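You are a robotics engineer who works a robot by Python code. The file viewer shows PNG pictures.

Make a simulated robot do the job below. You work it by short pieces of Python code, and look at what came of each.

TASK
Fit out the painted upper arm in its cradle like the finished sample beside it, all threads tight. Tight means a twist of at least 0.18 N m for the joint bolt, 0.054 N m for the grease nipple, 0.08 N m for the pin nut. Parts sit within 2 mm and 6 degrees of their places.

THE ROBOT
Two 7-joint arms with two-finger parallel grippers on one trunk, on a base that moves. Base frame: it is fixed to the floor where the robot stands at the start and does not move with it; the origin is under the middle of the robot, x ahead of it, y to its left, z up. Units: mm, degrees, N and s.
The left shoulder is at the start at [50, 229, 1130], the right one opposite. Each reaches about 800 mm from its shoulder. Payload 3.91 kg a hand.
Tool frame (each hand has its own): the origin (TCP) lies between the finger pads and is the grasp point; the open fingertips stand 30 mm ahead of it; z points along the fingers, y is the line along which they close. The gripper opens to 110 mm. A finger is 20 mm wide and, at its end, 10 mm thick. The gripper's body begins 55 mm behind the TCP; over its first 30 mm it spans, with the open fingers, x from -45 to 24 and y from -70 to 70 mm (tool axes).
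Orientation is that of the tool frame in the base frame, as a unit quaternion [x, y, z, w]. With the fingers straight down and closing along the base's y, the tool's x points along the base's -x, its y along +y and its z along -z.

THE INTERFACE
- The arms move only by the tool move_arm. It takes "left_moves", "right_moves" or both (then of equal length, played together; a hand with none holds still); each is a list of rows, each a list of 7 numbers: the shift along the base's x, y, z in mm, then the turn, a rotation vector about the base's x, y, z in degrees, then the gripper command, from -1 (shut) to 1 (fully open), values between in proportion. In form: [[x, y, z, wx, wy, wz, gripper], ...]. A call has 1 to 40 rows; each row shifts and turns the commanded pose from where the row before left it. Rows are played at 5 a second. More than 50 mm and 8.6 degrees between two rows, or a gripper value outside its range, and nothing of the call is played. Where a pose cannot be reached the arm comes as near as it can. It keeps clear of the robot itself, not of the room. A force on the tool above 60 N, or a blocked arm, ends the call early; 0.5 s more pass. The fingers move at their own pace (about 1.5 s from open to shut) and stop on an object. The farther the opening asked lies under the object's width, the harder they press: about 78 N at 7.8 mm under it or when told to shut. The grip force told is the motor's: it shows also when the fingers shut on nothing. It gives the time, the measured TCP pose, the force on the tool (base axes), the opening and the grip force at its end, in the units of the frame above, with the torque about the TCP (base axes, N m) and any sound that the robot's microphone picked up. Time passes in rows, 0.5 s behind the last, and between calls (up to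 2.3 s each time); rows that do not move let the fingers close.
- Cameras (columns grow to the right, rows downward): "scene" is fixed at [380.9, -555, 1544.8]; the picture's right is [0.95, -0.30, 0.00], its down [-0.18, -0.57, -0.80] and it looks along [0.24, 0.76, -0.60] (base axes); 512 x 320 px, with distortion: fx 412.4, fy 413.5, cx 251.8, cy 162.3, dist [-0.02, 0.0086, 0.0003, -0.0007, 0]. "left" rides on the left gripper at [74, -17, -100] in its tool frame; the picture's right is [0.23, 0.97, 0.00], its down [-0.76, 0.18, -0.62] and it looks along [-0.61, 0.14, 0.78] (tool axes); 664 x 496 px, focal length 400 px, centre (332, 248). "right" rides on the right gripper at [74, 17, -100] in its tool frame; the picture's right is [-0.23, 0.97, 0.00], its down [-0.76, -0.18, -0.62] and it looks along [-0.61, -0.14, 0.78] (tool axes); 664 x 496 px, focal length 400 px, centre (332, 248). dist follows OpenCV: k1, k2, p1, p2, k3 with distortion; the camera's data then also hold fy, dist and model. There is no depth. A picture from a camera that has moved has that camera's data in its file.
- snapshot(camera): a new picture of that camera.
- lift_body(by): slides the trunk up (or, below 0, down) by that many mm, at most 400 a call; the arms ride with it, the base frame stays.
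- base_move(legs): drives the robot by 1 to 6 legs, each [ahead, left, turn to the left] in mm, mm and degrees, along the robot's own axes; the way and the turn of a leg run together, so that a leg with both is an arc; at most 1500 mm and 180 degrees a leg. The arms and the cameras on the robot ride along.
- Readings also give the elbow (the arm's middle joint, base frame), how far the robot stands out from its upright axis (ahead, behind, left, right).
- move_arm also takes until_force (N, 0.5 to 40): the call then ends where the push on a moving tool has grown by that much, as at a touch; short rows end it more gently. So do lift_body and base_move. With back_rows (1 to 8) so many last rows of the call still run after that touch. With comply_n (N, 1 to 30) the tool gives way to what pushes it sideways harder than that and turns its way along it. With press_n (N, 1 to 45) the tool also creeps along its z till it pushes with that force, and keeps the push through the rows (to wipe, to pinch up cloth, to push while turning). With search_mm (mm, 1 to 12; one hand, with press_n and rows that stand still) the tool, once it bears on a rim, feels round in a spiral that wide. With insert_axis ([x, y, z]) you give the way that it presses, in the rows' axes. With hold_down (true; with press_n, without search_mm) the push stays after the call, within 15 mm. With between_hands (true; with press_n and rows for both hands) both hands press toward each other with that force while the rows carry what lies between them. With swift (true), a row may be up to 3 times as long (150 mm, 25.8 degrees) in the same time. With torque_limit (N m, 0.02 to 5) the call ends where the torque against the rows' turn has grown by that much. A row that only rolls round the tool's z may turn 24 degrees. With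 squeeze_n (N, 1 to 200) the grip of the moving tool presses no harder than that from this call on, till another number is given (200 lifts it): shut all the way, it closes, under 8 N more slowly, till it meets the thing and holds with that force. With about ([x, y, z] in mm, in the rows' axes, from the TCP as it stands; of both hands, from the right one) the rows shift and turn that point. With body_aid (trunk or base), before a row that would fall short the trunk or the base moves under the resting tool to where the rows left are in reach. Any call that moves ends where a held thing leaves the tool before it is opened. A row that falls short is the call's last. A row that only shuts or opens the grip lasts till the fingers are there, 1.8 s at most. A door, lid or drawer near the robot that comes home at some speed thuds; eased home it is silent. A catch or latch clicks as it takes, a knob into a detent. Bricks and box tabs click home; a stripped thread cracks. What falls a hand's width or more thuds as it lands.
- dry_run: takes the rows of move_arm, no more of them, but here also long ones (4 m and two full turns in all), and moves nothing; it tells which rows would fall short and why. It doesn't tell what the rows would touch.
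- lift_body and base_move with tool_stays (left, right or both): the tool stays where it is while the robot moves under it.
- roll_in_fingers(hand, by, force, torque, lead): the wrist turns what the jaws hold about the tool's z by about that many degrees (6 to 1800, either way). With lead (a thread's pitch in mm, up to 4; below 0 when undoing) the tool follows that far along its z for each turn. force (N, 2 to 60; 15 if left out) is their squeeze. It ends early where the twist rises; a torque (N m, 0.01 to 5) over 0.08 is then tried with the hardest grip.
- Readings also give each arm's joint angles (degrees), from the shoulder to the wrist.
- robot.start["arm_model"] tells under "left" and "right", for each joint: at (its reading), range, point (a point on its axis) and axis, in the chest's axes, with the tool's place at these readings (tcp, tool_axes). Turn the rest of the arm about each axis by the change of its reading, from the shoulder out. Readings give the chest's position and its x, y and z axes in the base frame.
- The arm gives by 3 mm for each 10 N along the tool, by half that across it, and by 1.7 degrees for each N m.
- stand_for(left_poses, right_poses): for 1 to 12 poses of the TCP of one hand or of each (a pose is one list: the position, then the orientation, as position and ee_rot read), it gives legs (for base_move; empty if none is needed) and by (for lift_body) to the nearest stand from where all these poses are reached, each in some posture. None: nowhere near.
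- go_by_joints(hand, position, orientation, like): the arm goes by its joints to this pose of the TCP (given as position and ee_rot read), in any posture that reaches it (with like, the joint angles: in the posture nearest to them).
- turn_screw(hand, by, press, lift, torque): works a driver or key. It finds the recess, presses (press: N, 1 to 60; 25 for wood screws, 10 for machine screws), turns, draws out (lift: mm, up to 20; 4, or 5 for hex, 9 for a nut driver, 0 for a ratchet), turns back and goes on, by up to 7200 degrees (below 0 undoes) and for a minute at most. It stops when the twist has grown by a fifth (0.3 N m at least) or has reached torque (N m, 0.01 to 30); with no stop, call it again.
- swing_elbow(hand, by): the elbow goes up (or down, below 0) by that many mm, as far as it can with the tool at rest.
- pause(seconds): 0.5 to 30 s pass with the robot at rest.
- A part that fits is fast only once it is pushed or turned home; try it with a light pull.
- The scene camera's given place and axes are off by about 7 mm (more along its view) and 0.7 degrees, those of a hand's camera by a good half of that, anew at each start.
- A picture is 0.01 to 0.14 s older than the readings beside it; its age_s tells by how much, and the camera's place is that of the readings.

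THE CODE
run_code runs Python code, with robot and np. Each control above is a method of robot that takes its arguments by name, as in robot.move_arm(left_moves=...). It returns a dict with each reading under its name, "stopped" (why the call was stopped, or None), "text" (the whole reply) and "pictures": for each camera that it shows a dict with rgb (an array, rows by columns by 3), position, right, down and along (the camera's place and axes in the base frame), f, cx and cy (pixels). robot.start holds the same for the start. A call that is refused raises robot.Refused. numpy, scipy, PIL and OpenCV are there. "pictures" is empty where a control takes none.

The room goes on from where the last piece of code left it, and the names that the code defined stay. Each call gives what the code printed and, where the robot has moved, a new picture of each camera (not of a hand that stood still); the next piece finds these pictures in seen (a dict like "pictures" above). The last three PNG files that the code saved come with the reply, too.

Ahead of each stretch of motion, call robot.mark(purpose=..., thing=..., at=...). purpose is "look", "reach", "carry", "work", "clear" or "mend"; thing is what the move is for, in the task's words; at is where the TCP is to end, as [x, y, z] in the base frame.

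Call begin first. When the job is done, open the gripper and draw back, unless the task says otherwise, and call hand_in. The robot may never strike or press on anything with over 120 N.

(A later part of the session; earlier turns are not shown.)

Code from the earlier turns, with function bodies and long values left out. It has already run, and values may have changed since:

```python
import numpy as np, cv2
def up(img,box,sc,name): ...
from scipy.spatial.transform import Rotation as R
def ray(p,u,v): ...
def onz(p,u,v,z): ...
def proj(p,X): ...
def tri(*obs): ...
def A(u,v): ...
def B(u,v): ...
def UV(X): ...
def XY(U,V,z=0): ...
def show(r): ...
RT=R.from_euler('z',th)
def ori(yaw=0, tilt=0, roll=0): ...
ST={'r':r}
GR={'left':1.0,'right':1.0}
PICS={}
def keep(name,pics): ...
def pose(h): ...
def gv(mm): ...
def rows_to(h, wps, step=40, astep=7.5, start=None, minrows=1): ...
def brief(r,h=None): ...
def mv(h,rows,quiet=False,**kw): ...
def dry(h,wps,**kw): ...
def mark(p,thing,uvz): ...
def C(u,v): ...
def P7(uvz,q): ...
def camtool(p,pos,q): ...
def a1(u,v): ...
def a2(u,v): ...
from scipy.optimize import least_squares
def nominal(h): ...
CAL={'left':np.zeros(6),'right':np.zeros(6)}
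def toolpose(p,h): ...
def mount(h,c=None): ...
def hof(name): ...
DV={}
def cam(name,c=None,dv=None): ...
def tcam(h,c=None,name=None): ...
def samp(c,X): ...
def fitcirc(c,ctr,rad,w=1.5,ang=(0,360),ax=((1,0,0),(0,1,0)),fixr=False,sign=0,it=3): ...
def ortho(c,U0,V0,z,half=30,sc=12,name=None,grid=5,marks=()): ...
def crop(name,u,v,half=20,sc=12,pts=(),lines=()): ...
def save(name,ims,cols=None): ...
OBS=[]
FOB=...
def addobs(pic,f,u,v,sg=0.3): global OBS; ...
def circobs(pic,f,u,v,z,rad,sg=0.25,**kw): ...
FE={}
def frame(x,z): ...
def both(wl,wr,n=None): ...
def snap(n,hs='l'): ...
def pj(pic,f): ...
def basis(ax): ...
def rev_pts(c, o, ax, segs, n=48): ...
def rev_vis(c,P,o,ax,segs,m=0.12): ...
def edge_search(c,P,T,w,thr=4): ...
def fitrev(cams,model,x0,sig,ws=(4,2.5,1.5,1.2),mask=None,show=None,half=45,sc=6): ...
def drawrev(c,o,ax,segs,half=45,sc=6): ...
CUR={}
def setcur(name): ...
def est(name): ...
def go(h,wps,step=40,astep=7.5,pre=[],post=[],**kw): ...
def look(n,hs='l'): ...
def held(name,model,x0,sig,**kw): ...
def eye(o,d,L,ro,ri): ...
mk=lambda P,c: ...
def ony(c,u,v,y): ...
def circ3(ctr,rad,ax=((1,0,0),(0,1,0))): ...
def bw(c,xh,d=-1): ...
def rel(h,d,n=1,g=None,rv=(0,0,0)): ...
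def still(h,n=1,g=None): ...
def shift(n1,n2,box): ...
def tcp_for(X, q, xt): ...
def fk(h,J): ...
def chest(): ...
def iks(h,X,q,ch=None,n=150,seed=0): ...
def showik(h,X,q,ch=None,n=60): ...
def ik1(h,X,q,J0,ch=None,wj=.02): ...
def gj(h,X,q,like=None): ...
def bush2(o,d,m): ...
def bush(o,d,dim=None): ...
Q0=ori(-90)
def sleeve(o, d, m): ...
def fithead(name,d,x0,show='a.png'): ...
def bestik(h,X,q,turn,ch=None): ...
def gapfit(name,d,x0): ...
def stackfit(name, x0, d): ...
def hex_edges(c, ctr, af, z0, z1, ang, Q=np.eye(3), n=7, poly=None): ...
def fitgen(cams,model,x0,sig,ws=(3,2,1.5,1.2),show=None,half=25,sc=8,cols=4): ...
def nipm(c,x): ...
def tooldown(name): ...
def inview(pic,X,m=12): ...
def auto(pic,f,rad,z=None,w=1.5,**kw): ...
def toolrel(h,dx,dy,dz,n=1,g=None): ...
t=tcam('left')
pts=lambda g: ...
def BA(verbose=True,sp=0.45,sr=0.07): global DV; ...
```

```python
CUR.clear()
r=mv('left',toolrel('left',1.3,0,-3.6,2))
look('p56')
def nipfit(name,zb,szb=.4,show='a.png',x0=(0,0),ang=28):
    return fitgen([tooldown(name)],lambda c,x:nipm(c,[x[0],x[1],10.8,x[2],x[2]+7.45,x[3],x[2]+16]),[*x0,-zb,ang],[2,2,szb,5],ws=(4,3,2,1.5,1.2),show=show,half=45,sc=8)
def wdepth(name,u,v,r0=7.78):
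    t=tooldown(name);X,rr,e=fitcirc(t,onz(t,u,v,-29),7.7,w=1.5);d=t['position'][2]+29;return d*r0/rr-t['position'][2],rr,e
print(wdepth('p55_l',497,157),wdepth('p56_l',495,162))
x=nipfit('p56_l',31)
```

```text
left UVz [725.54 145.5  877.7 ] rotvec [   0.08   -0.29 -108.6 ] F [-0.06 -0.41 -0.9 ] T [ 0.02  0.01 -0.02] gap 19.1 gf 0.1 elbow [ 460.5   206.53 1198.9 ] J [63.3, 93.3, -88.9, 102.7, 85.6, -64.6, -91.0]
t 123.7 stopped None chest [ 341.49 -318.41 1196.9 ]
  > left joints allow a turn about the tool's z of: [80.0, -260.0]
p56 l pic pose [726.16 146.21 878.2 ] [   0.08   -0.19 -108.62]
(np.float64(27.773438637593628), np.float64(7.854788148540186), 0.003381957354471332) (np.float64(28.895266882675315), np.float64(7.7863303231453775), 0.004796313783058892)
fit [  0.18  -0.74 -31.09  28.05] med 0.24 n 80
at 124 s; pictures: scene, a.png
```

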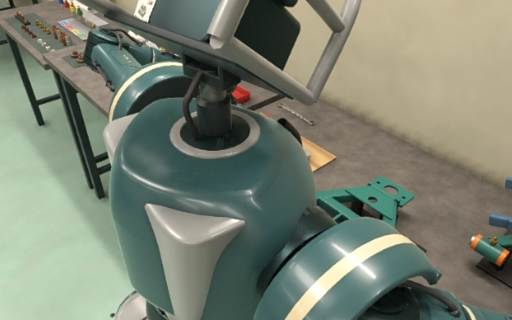

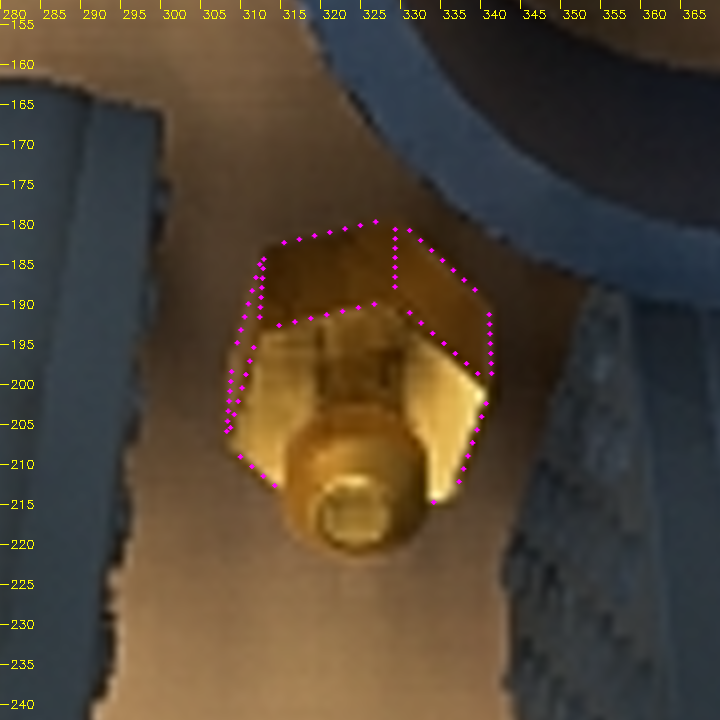

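```python
CUR.clear()
r=mv('left',still('left',1,-1),squeeze_n=25)
look('p57')
xn1=nipfit('p57_l',31.1,.1,'b.png')
T=FE['nL']+[0,0,31.1+15]
mark('carry','grease nipple',FE['nL']+[0,0,31.1])
w=[(cam('p57_l')['P']+[0,0,25],None,None,25),((690,20,965),ori(-97),None,45),(T+[2,12,8],Q0,None,45),(T,Q0,None,10)]
d=robot.dry_run(left_moves=rows_to('left',w,start=CUR['left']));print(d['text'])
if 'every row' in d['text']:
    r=go('left',w)
    look('p58','lr')
    x=nipfit('p58_l',31.1,.1,'b.png',xn1[:2])
    save('a.png',crop('p58_l',325,190,45,10))
```

```text
left UVz [725.63 145.47 877.9 ] rotvec [   0.08   -0.29 -108.6 ] F [-0.37 -0.39 -0.1 ] T [0.02 0.01 0.03] gap 9.7 gf 33.8 elbow [ 458.65  207.28 1200.4 ] J [63.3, 93.3, -88.8, 102.7, 85.6, -64.6, -90.9]
t 124.6 stopped None chest [ 341.49 -318.41 1196.9 ]
  > left_mean force: [-0.16, -0.06, -0.19]
  > right_mean force: [-0.17, 0.19, 0.15]
  > left joints allow a turn about the tool's z of: [80.0, -260.0]
p57 l pic pose [726.29 146.17 878.4 ] [   0.11   -0.22 -108.63]
fit [  0.1   -0.1  -31.11  26.86] med 0.18 n 64
every row is in reach
left UVz [ 647.71 -182.2   975.5 ] rotvec [  0.1    0.5  -89.73] F [0.63 0.5  0.1 ] T [-0.02  0.01 -0.02] gap 9.6 gf 33.4 elbow [ 637.79  116.78 1143.2 ] J [73.2, 54.5, -80.3, 140.2, 80.8, -95.1, 1.9]
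t 127.4 stopped None chest [ 341.85 -320.17 1195.3 ]
  > left joints allow a turn about the tool's z of: [170.0, -170.0]
p58 l pic pose [ 646.92 -182.95  974.95] [  0.22   0.42 -89.68]
p58 r pic pose [ 841.06 -549.83 1060.  ] [ 50.85  62.61 -66.65]
fit [  0.06   0.08 -31.11  26.6 ] med 0.26 n 60
at 127 s; pictures: scene, left, b.png, a.png
```

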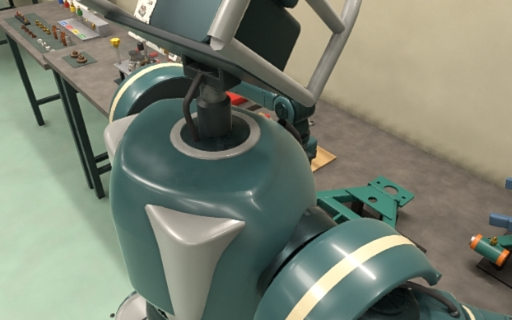

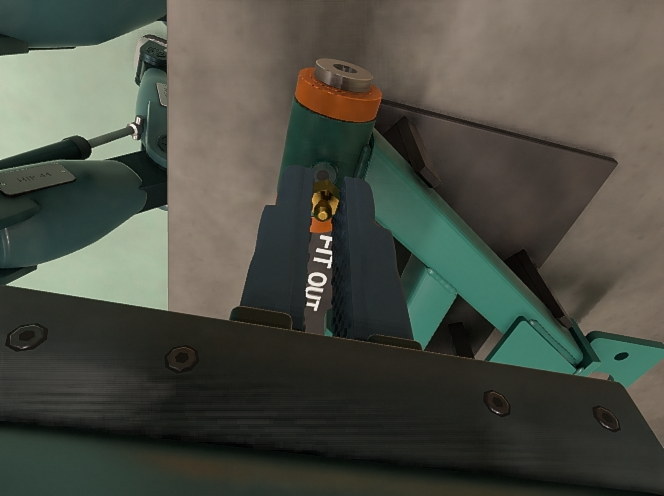

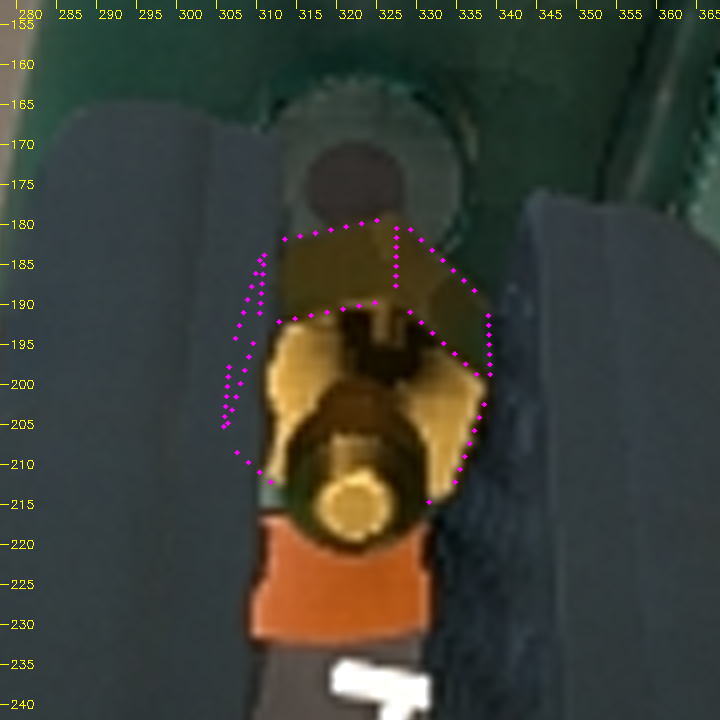

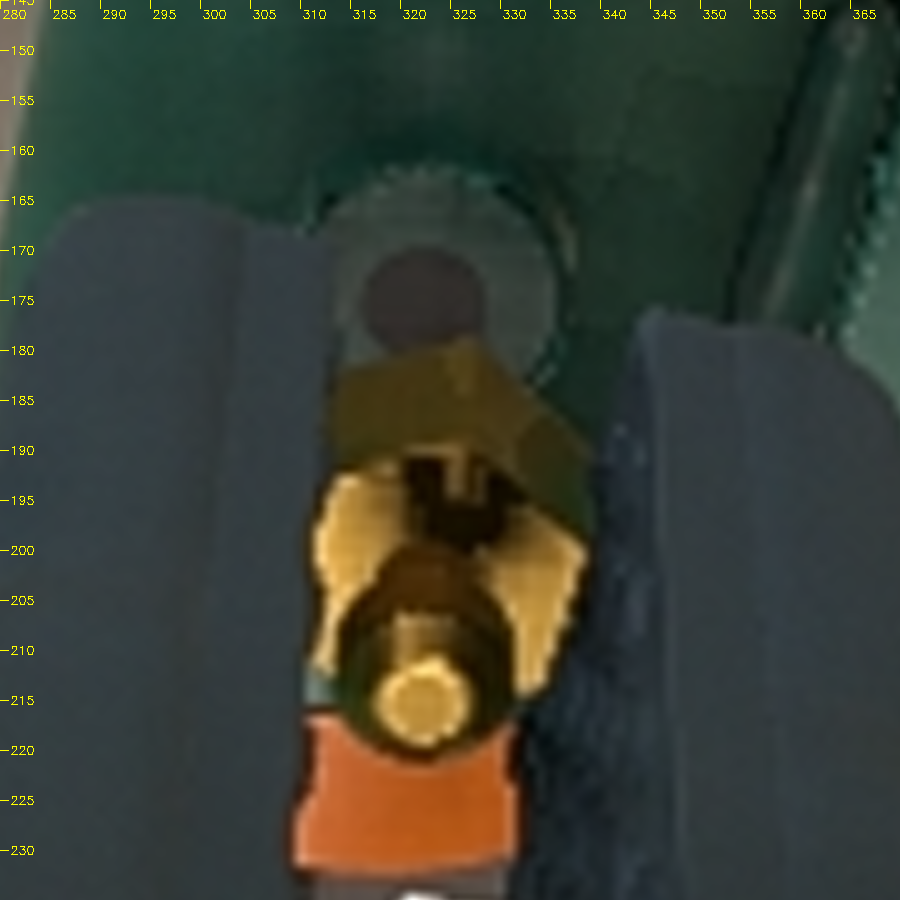

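```python
c=cam('p58_l')
X,rr,e=fitcirc(c,onz(c,322.3,175.3,930.1),2.55,w=.6,ang=(-20,200));print(X,rr,e)
N=c['P']+c['Q']@[0.06,0,31.1];print('nipple',N,'offset',X-N)
print(stackfit('p58_l',[648,-150,910,4.7],1))
save('a.png',crop('p58_r',240,42,30,16))
```

```text
[ 646.75 -182.35  930.1 ] 2.566584487242755 0.0412810365237779
nipple [ 647.21 -182.3   944.12] offset [ -0.46  -0.05 -14.02]
fit [ 646.37 -150.33  912.04    5.08] med 0.2 n 179
[ 646.37 -150.33  912.04    5.08]
at 127 s; pictures: b.png, a.png
```

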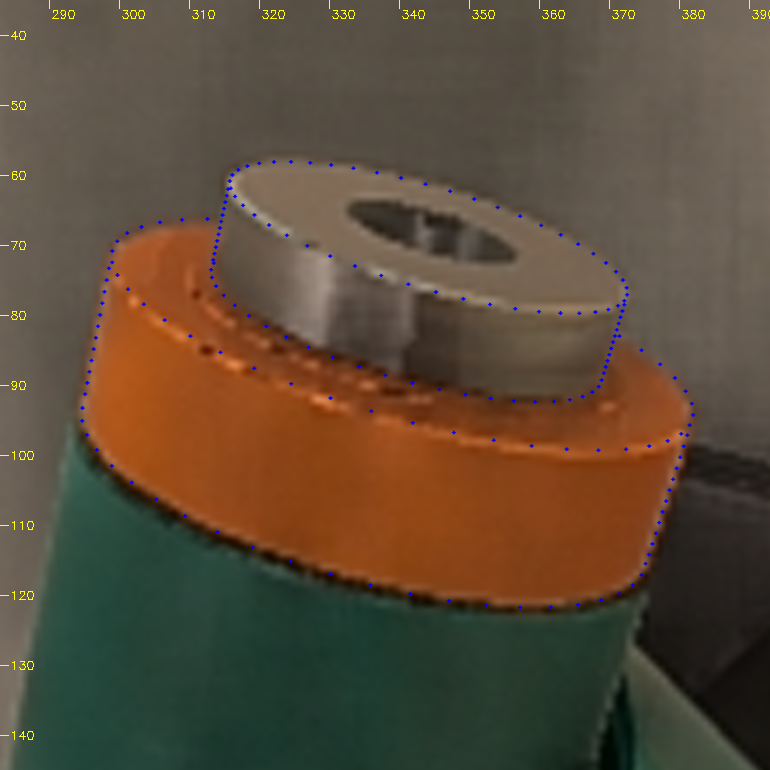

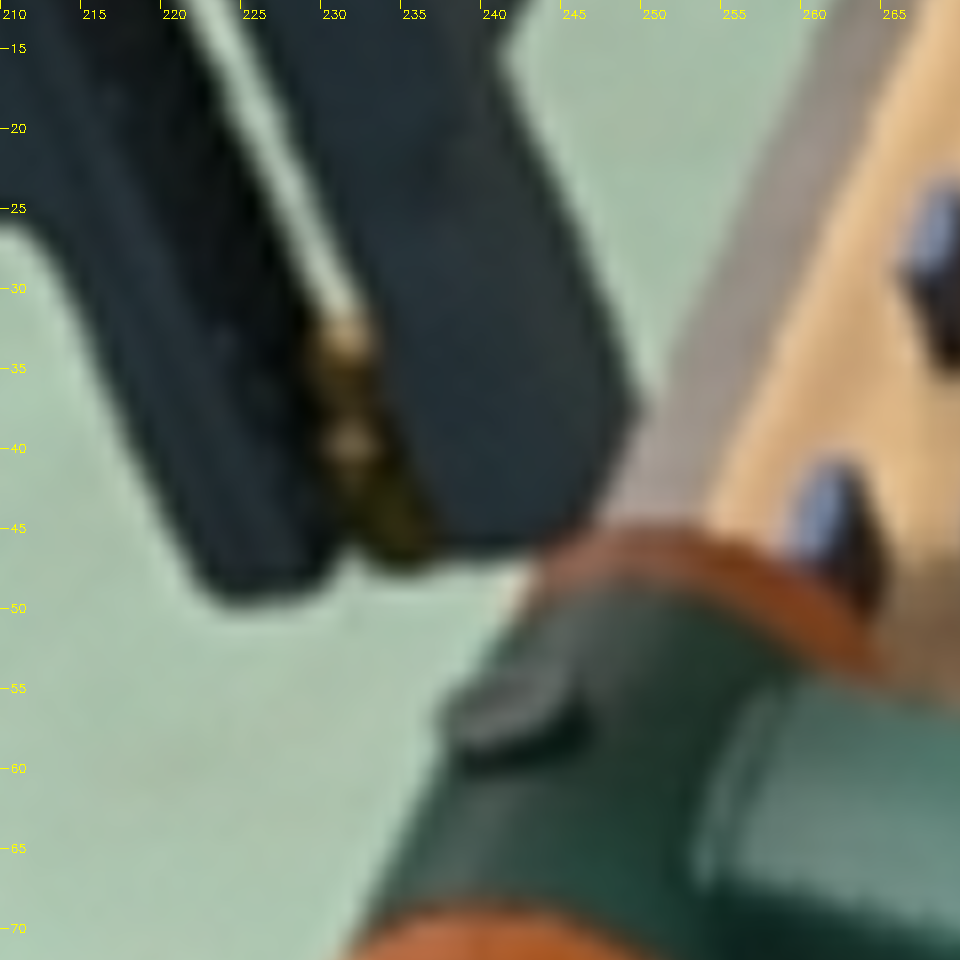

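```python
r=go('left',[(c['P']+[-.4,0,-9],Q0,None,9)],post=rel('left',(0,0,-8),8),until_force=3)
look('p59','lr')
c=cam('p59_l');print(c['P'])
def eyefit(name,y0,show='b.png'):
    c=cam(name)
    x=fitrev([c],lambda x:(np.array(x[:3])+[0,4.9,-.3],(0,-1,0),[(0,4.7,11.3,11.3,0),(4.9,13.6,16.8,16.8,0)]),[646.4,y0,912],[2,3,2],ws=(4,3,2,1.5,1.2),show=show,half=55,sc=7);return x
print(eyefit('p58_l',-150.3),eyefit('p59_l',-150.3))
save('a.png',[crop('p59_l',325,190,40,10,lines=[proj(c,circ3(c['P']+c['Q']@[0,0,31.1],5.7))]),crop('p59_r',240,50,25,16)])
```

```text
left UVz [ 646.76 -181.61  966.  ] rotvec [  0.23  -0.17 -89.73] F [-0.24  1.28  0.9 ] T [ 0.06 -0.07  0.03] gap 9.6 gf 33.6 elbow [ 636.51  118.16 1134.1 ] J [71.8, 55.0, -81.3, 140.4, 78.3, -94.0, 1.6]
t 128.7 stopped stopped in row 4 (left hand): the force on the tool changed by as much as was asked; the commanded pose now lies on the row's line, as far along as the tool got chest [ 341.89 -320.08 1195.3 ]
  > left joints allow a turn about the tool's z of: [170.0, -170.0]
  > stopped in row 4 (left hand): the force on the tool changed by as much as was asked; the commanded pose now lies on the row's line, as far along as the tool got
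p59 l pic pose [ 647.19 -181.56  966.61] [  0.21  -0.14 -89.76]
p59 r pic pose [ 841.08 -549.74 1060.01] [ 50.85  62.61 -66.66]
[ 646.98 -181.58  966.31]
fit [ 646.32 -150.07  912.58] med 0.2 n 180
fit [ 646.75 -149.95  912.77] med 0.2 n 176
[ 646.32 -150.07  912.58] [ 646.75 -149.95  912.77]
at 129 s; pictures: scene, left, b.png, a.png
```

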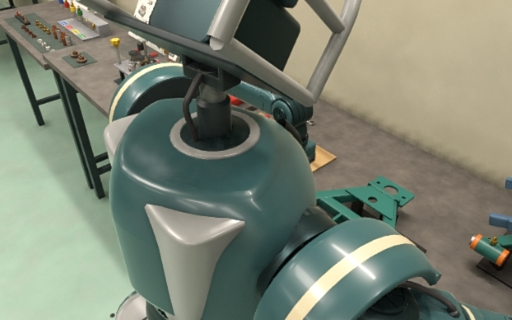

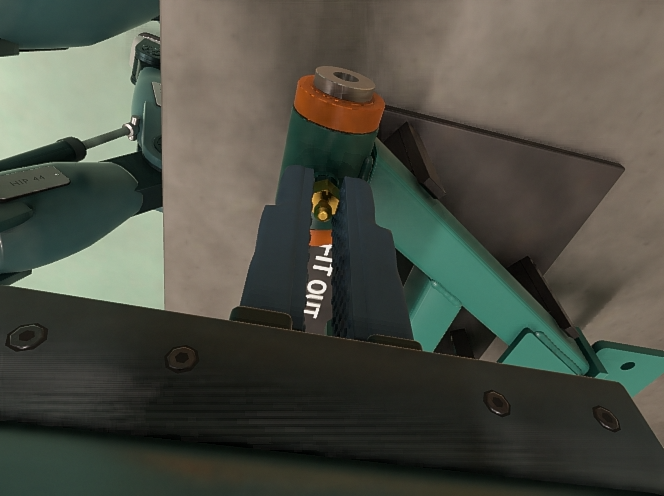

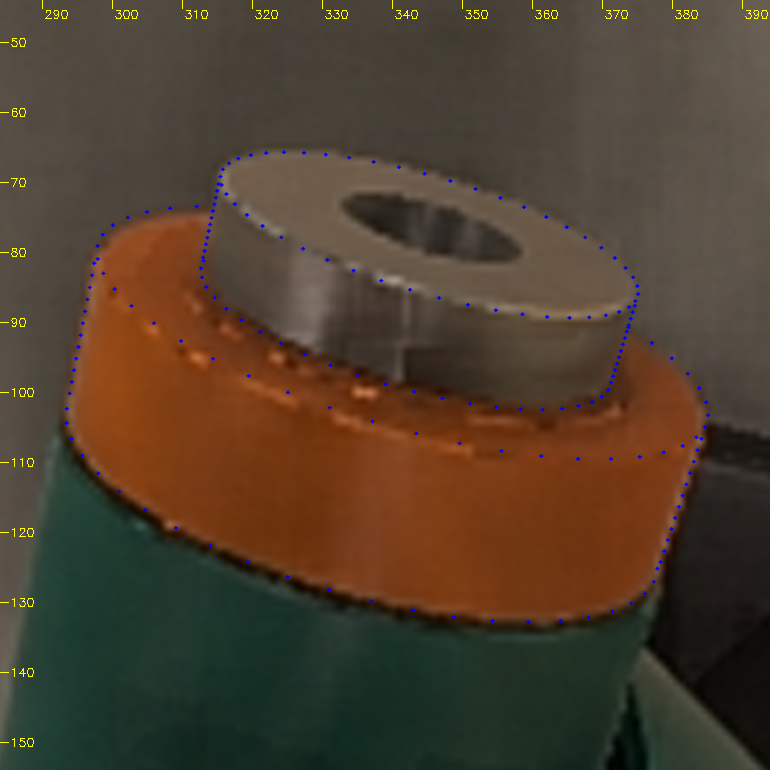

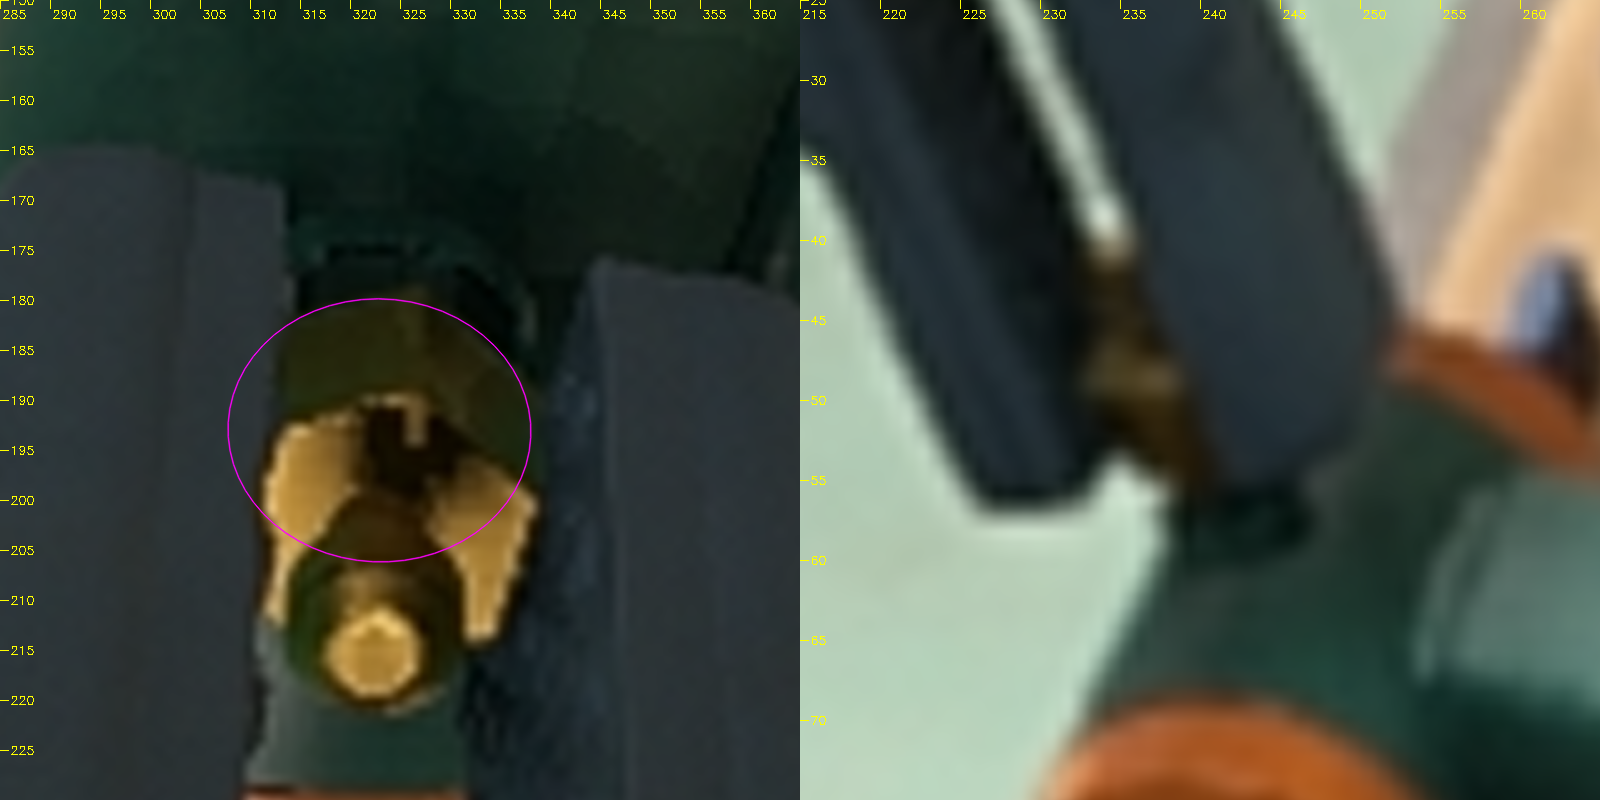

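```python
mark('work','grease nipple',FE['nL']+[0,0,31.1])
CUR.clear()
r=mv('left',rel('left',(0,0,-1.5),1)+still('left',2))
look('p60')
print(shift('p59_l','p60_l',(290,60,390,140)))
```

```text
left UVz [ 646.76 -181.61  966.  ] rotvec [  0.23  -0.17 -89.98] F [-1.48  2.21  3.1 ] T [ 0.06 -0.   -0.01] gap 9.6 gf 33.5 elbow [ 636.51  118.16 1134.1 ] J [71.8, 54.9, -81.3, 140.3, 78.4, -94.0, 1.5]
t 129.4 stopped None chest [ 341.57 -320.06 1195.3 ]
  > left_mean force: [-1.93, 1.68, 3.2]
  > right_mean force: [-0.32, -0.04, 0.3]
  > left joints allow a turn about the tool's z of: [170.0, -170.0]
p60 l pic pose [ 647.21 -181.57  966.64] [  0.19  -0.05 -89.78]
(array([-0.03,  0.  ]), 0.996)
at 129 s; pictures: scene
```

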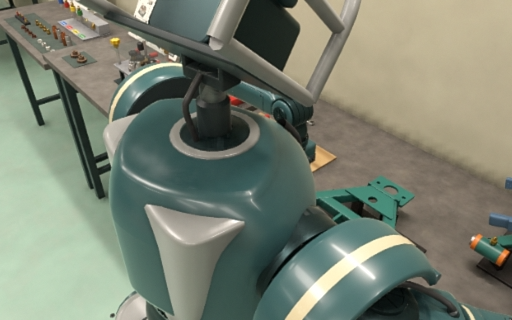

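```python
CUR.clear()
rows=toolroll=lambda h,deg,n,dz=0,g=None:rel(h,(RT.inv()*pose(h)[1]).apply([0,0,dz]),n,g,rv=(RT.inv()*pose(h)[1]).apply([0,0,deg]))
r=mv('left',toolroll('left',143,6,0.4)+still('left',2),torque_limit=0.08)
look('p61','lr')
save('a.png',[crop('p61_l',325,190,40,10),crop('p61_r',240,50,25,16)])
```

```text
left UVz [ 646.84 -181.96  965.5 ] rotvec [ -0.19  -0.25 126.53] F [-2.77  0.36  3.1 ] T [-0.01  0.02 -0.04] gap 9.6 gf 33.3 elbow [ 641.61  120.09 1154.5 ] J [78.0, 55.1, -87.4, 140.3, 79.8, -90.9, -141.1]
t 131.1 stopped None chest [ 341.37 -319.76 1193.9 ]
  > left_mean force: [-2.92, -0.53, 3.01]
  > right_mean force: [0.04, -0.29, 0.13]
  > left joints allow a turn about the tool's z of: [30.0, -320.0]
p61 l pic pose [ 647.21 -181.72  964.63] [ -0.17  -0.41 126.69]
p61 r pic pose [ 840.7  -549.76 1060.29] [ 50.87  62.59 -66.64]
at 131 s; pictures: scene, left, a.png
```

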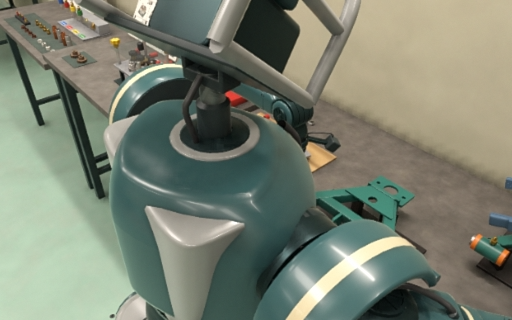

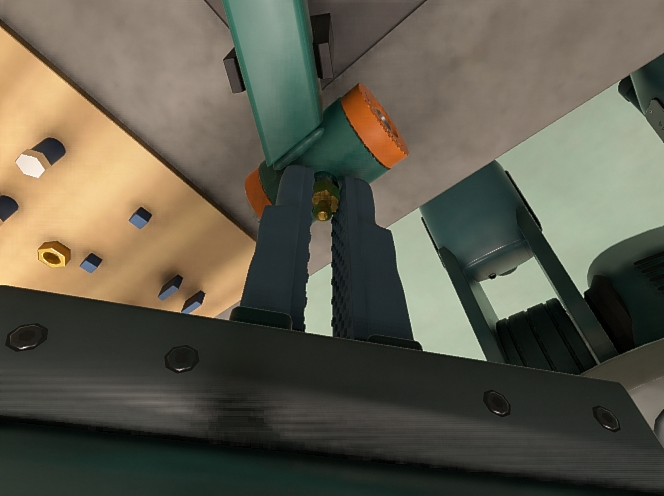

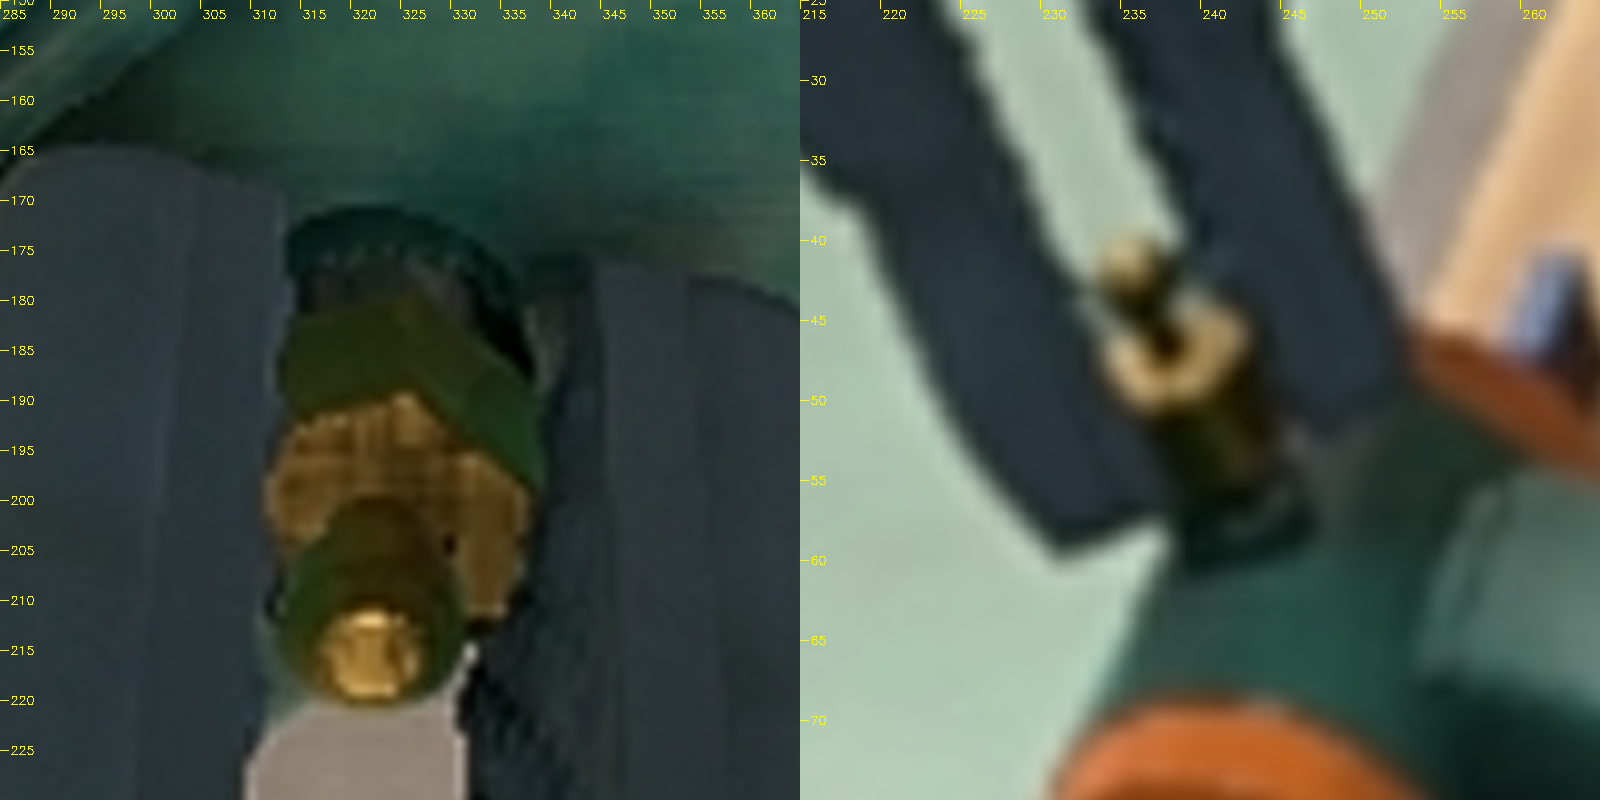

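```python
CUR.clear()
r=mv('left',rel('left',(-.7,0,2.6),1)+still('left',2))
look('p62')
print(shift('p61_l','p62_l',(320,75,415,175)))
```

```text
left UVz [ 647.04 -181.72  965.5 ] rotvec [ -0.08  -0.42 126.79] F [-1.46 -2.   -3.1 ] T [-0.01  0.06 -0.01] gap 9.6 gf 33.4 elbow [ 637.95  119.85 1154.  ] J [78.0, 55.2, -87.3, 140.4, 79.8, -90.9, -140.9]
t 131.8 stopped None chest [ 341.84 -319.95 1193.8 ]
  > left_mean force: [-0.28, -1.83, -3.31]
  > right_mean force: [0.41, -0.46, 0.0]
  > left joints allow a turn about the tool's z of: [30.0, -310.0]
p62 l pic pose [ 648.55 -181.66  965.33] [ -0.23  -0.3  127.07]
(array([0.24, 0.24]), 0.997)
at 132 s; pictures: scene
```

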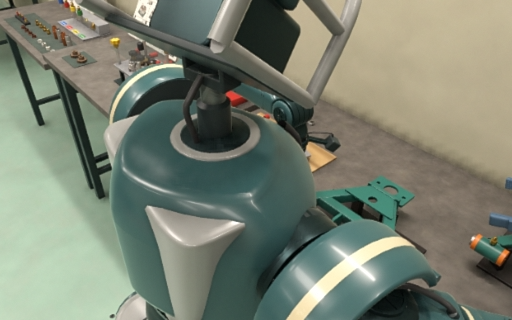

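```python
CUR.clear()
r=mv('left',rel('left',(0,-.3,-1.3),1),quiet=True)
def roll(h,**kw):
    CUR.pop(h,None);r=robot.roll_in_fingers(hand=h,**kw);ST['r']=r;GR[h]=gv(r[h+'_finger_gap']);brief(r,h);return r
r=roll('left',by=1800,force=15,torque=0.08,lead=1.0)
look('p63','lr')
save('a.png',[crop('p63_l',325,190,40,10),crop('p63_r',240,50,25,16)])
```

```text
left UVz [ 647.1  -180.77  961.8 ] rotvec [  0.94   0.2  -88.84] F [-0.28 -0.43  0.3 ] T [-0.01 -0.02  0.02] gap 17.9 gf 0.0 elbow [ 619.96  106.3  1074.6 ] J [52.3, 50.3, -60.9, 140.4, 73.1, -107.3, -0.2]
t 197.5 stopped the twist at the wrist rose to the torque asked for chest [ 341.78 -319.82 1193.9 ]
  > left_mean force: [-0.01, 0.02, -0.33]
  > right_mean force: [-0.06, -0.05, 0.11]
  > fingers rolled: 914.0
  > strokes: 8
  > stopped: the twist at the wrist rose to the torque asked for
p63 l pic pose [ 646.5  -181.9   961.83] [  1.02   0.25 -88.84]
p63 r pic pose [ 841.05 -549.82 1060.01] [ 50.85  62.62 -66.66]
at 198 s; pictures: scene, left, a.png
```

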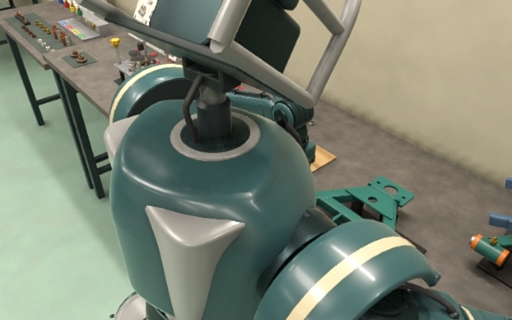

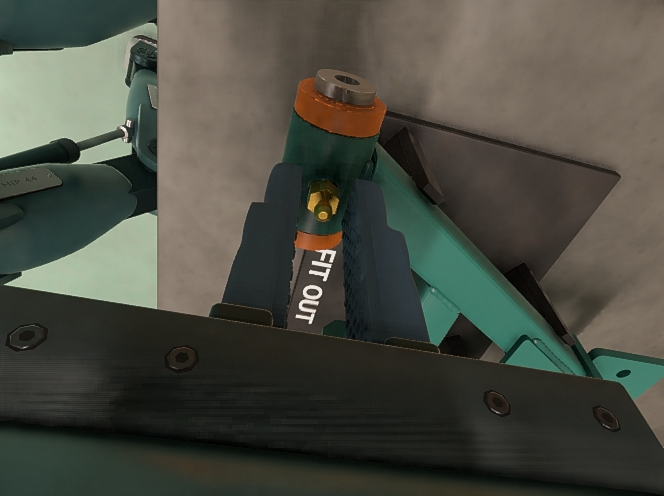

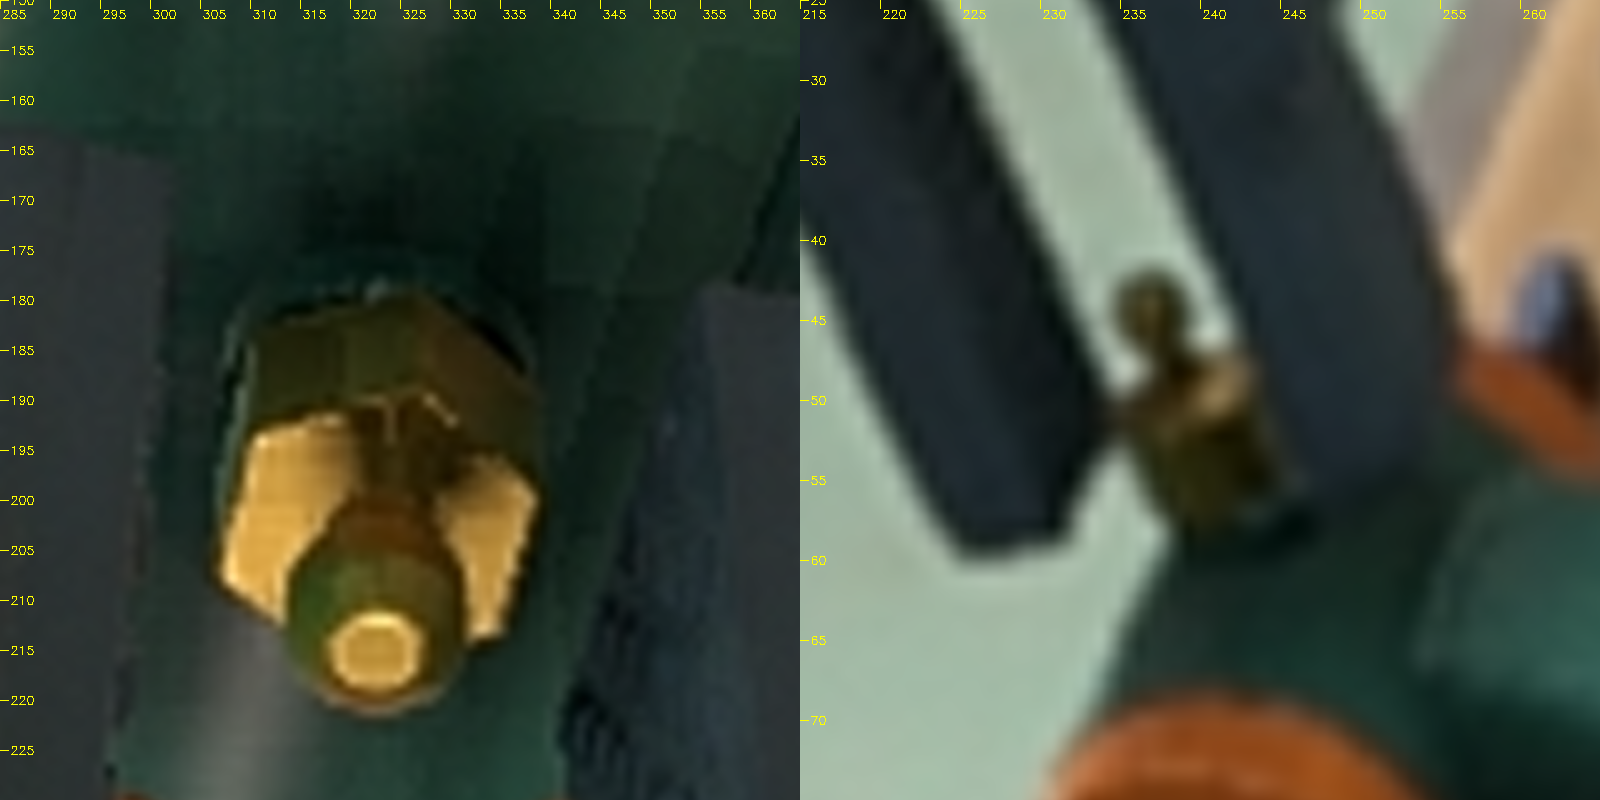

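```python
X,e=tri((cam('p0_l'),*B(1085,932)[1:]),(cam('p1_l'),*C(733,869)[1:]),(cam('p2_l'),375.8,131));print(X,e)
save('a.png',[ortho(cam('p2_l'),880,180,853,(60,40),8),ortho(cam('p1_l'),880,180,853,(60,40),8)])
for a0 in(0,20,40):
    x=fitgen([cam('p2_l'),cam('p1_l')],lambda c,x:nipm(c,[x[0],x[1],10.8,846.2,853.6,x[2],862]),[X[0],X[1],a0],[2,2,30],ws=(1.5,1.2,1))
```

```text
[881.08 186.2  860.27] [0.22, 0.32, 0.31]
fit [881.48 186.48   0.7 ] med 0.14 n 153
fit [881.49 186.37   5.19] med 0.18 n 163
fit [881.5  186.34  43.31] med 0.23 n 157
at 198 s; pictures: a.png
```

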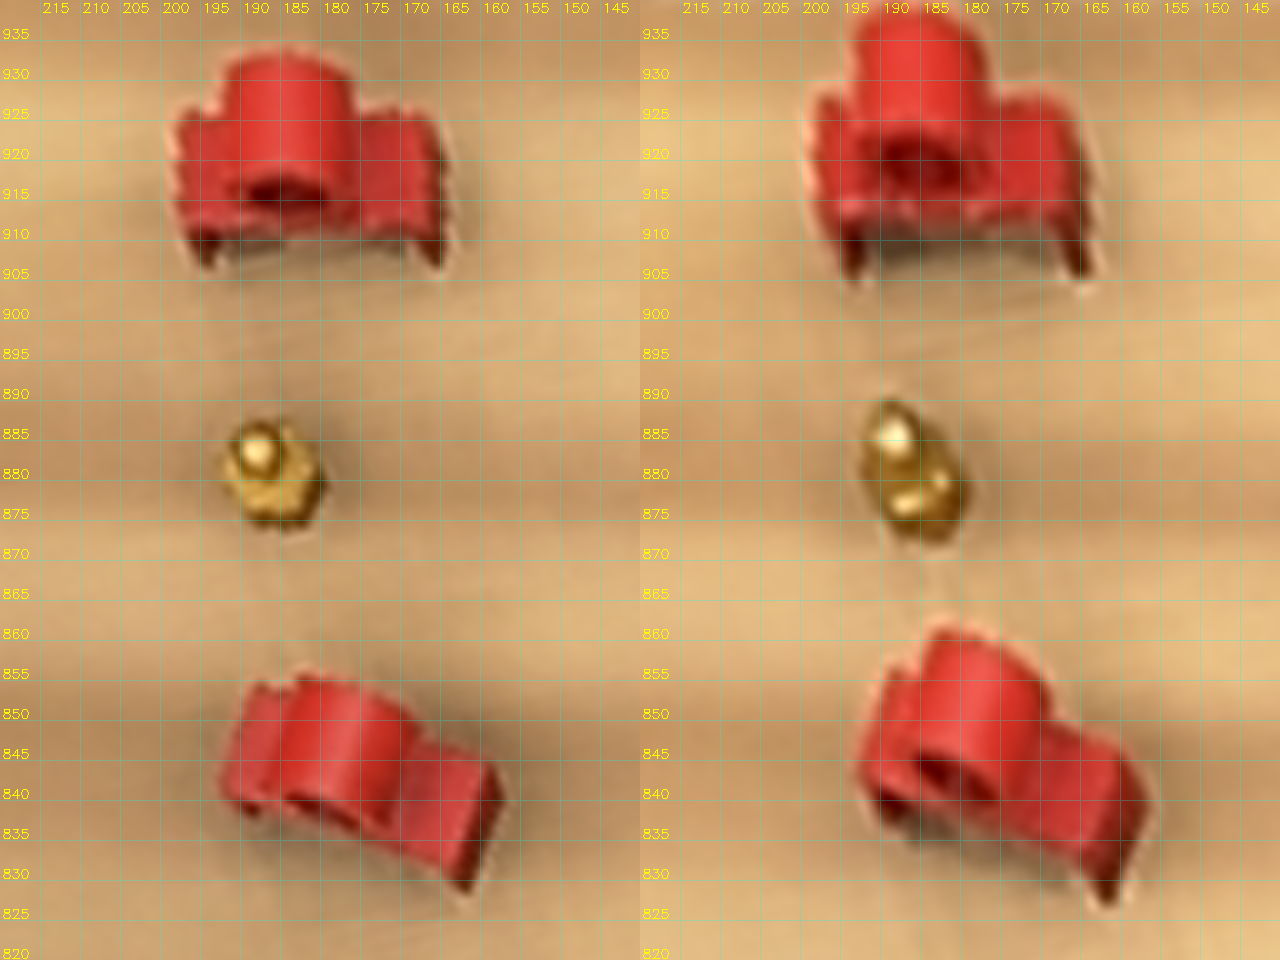

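```python
P=cam('p63_l')['P'];Qn=ori(30.7)
w=[(P+[0,0,25],Q0,gv(19),25),((760,0,985),ori(-30),None,45),((872,172,930),Qn,None,45),((881.3,186.3,903),Qn,None,17)]
d=robot.dry_run(left_moves=rows_to('left',w+[((881.3,186.3,877),None,None)],start=CUR['left'],astep=8.4));print(d['text'])
if 'every row' in d['text']:
    mark('reach','grease nipple',(881.4,186.4,877.3))
    r=go('left',w,astep=8.4)
    look('p64')
    c=cam('p64_l')
    x=fitgen([c],lambda c,x:nipm(c,[x[0],x[1],10.8,846.2,853.65,x[2],862]),[881.5,186.4,0.7],[2,2,8],ws=(5,3,2,1.5,1.2),show='a.png',half=45,sc=8);print(c['P'])
```

```text
every row is in reach
left UVz [881.79 186.02 902.7 ] rotvec [ 0.18  0.32 30.36] F [ 1.26 -0.62  0.5 ] T [ 0.03 -0.    0.01] gap 18.8 gf 0.0 elbow [ 586.73  151.65 1120.4 ] J [56.0, 63.9, -55.0, 58.3, 75.8, -86.0, 28.1]
t 201.8 stopped None chest [ 341.87 -319.86 1194.4 ]
  > left joints allow a turn about the tool's z of: [200.0, -140.0]
p64 l pic pose [881.17 184.51 902.23] [ 0.06  0.27 30.48]
fit [879.87 187.34   4.  ] med 0.15 n 86
[881.48 185.26 902.46]
at 202 s; pictures: scene, left, a.png
```

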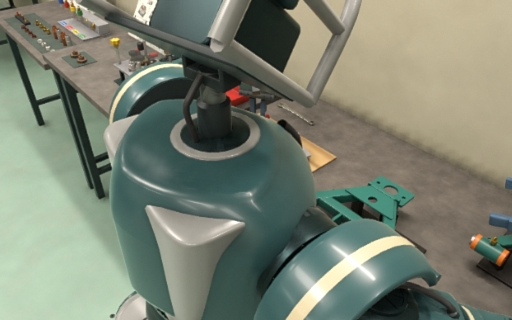

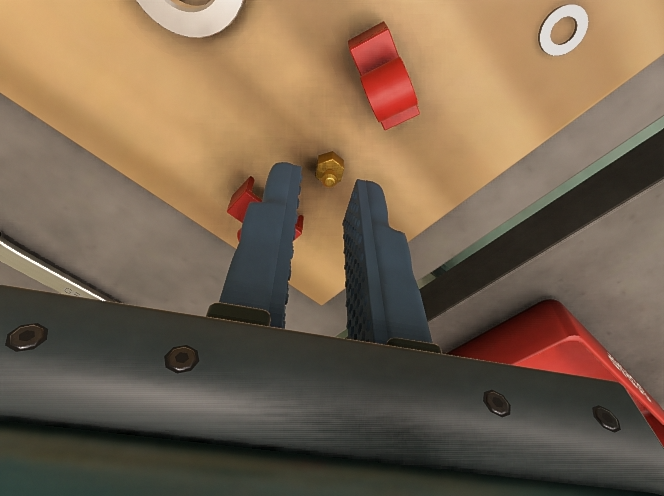

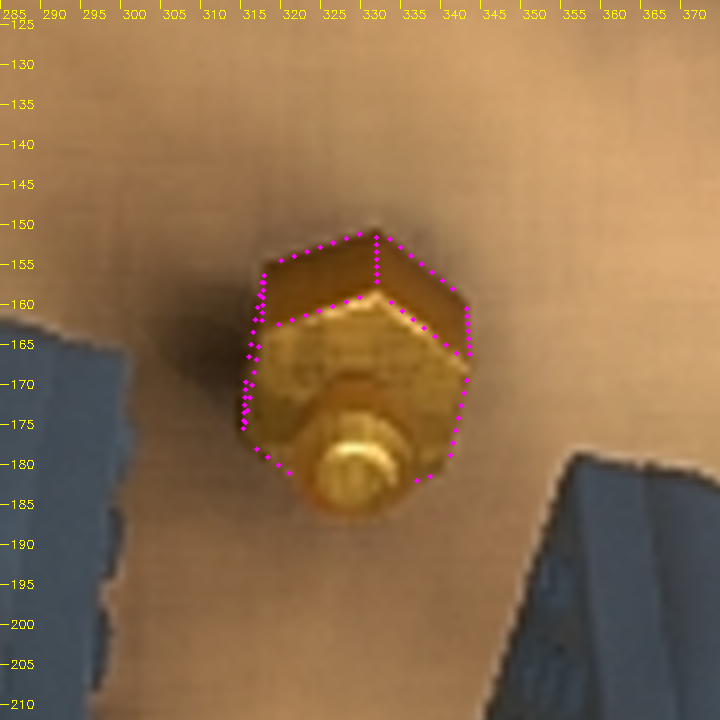

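```python
r=go('left',[((879.9,187.3,886),ori(32),None,17),((879.9,187.3,877.8),None,None,5)])
look('p65')
t=tooldown('p65_l');P=cam('p65_l')['P'];print(P)
uv=proj(cam('p65_l'),FE['w2'])[0];print(uv)
x=nipfit('p65_l',P[2]-846.3,.3)
```

```text
left UVz [880.23 189.89 879.7 ] rotvec [-0.25 -0.07 32.26] F [-0.39  0.37 -0.1 ] T [ 0.02  0.02 -0.02] gap 18.8 gf 0.0 elbow [ 583.08  154.09 1109.8 ] J [53.3, 63.1, -54.8, 56.4, 76.2, -82.7, 28.7]
t 202.7 stopped None chest [ 341.82 -319.73 1194.4 ]
  > left joints allow a turn about the tool's z of: [200.0, -140.0]
p65 l pic pose [879.21 187.9  879.04] [-0.3  -0.03 32.36]
[879.72 188.89 879.37]
[586.45  50.9 ]
fit [ -0.2    1.6  -32.91  29.3 ] med 0.16 n 83
at 203 s; pictures: scene, left, a.png
```

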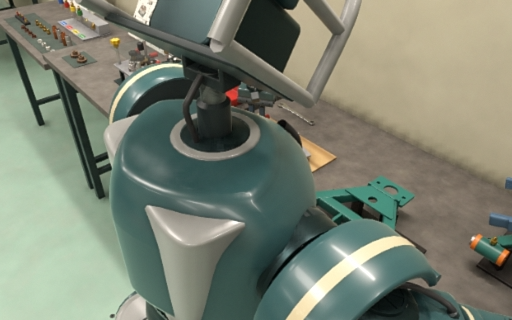

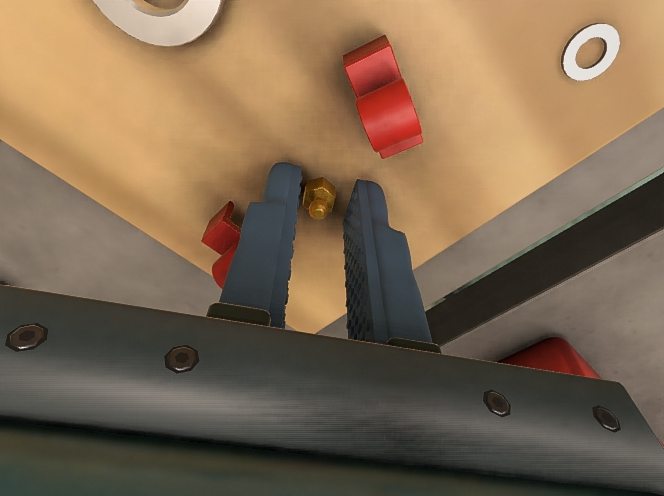

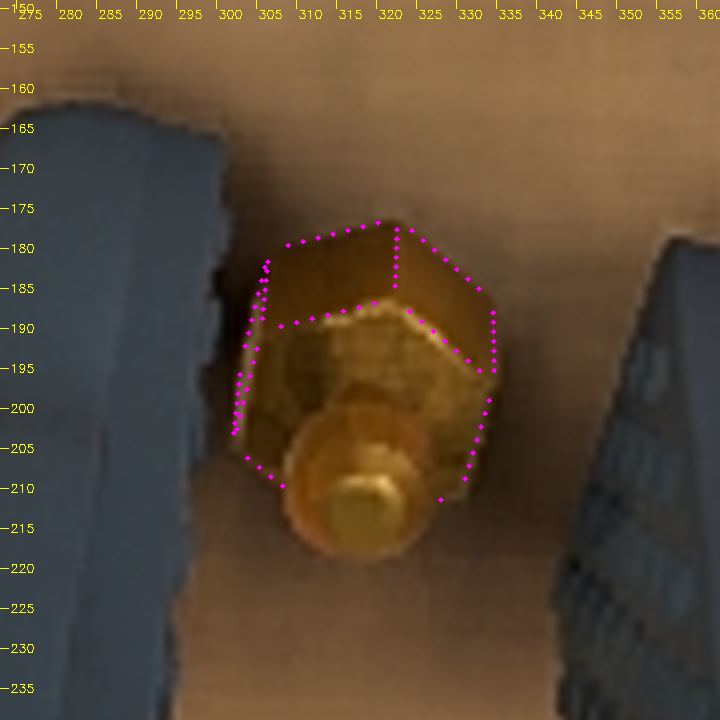

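```python
print(wdepth('p65_l',591,52,7.9))
CUR.clear()
r=mv('left',toolrel('left',-.2,-1.5,1.6,1)+still('left',1)+still('left',4,-1),squeeze_n=25)
look('p66')
wd=wdepth('p66_l',589,51,7.9);print(wd)
zb=wd[0]+1.5
xn1=nipfit('p66_l',zb,.3,'b.png')
T=FE['nR']+[0,0,zb+16];Qs=ori(50)
w=[(cam('p66_l')['P']+[0,0,40],None,None,25),((800,20,995),None,None,45),((700,-300,1005),Qs,None,48),(T+[4,12,14],Qs,None,45),(T,Qs,None,12)]
d=robot.dry_run(left_moves=rows_to('left',w,start=CUR['left']));print(d['text'])
```

```text
(np.float64(31.41933449839121), np.float64(7.7543697978722275), 0.011567278865143749)
left UVz [881.32 187.51 876.5 ] rotvec [-0.09 -0.46 32.26] F [0.52 0.22 0.7 ] T [-0.01  0.01  0.05] gap 10.0 gf 36.5 elbow [ 583.08  154.09 1109.8 ] J [53.2, 62.9, -54.8, 56.6, 75.8, -82.3, 29.1]
t 204.7 stopped None chest [ 341.78 -319.82 1194.4 ]
  > left_mean force: [0.04, -0.01, -0.03]
  > right_mean force: [-0.04, -0.1, 0.18]
  > left joints allow a turn about the tool's z of: [200.0, -140.0]
p66 l pic pose [881.74 186.14 877.6 ] [-0.05 -0.38 32.37]
(np.float64(65.98410956980953), np.float64(6.13785759941591), 0.4110829212879694)
fit [ -1.76  -0.05 -67.46  29.28] med 0.12 n 31
every row is in reach
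at 205 s; pictures: scene, left, b.png
```

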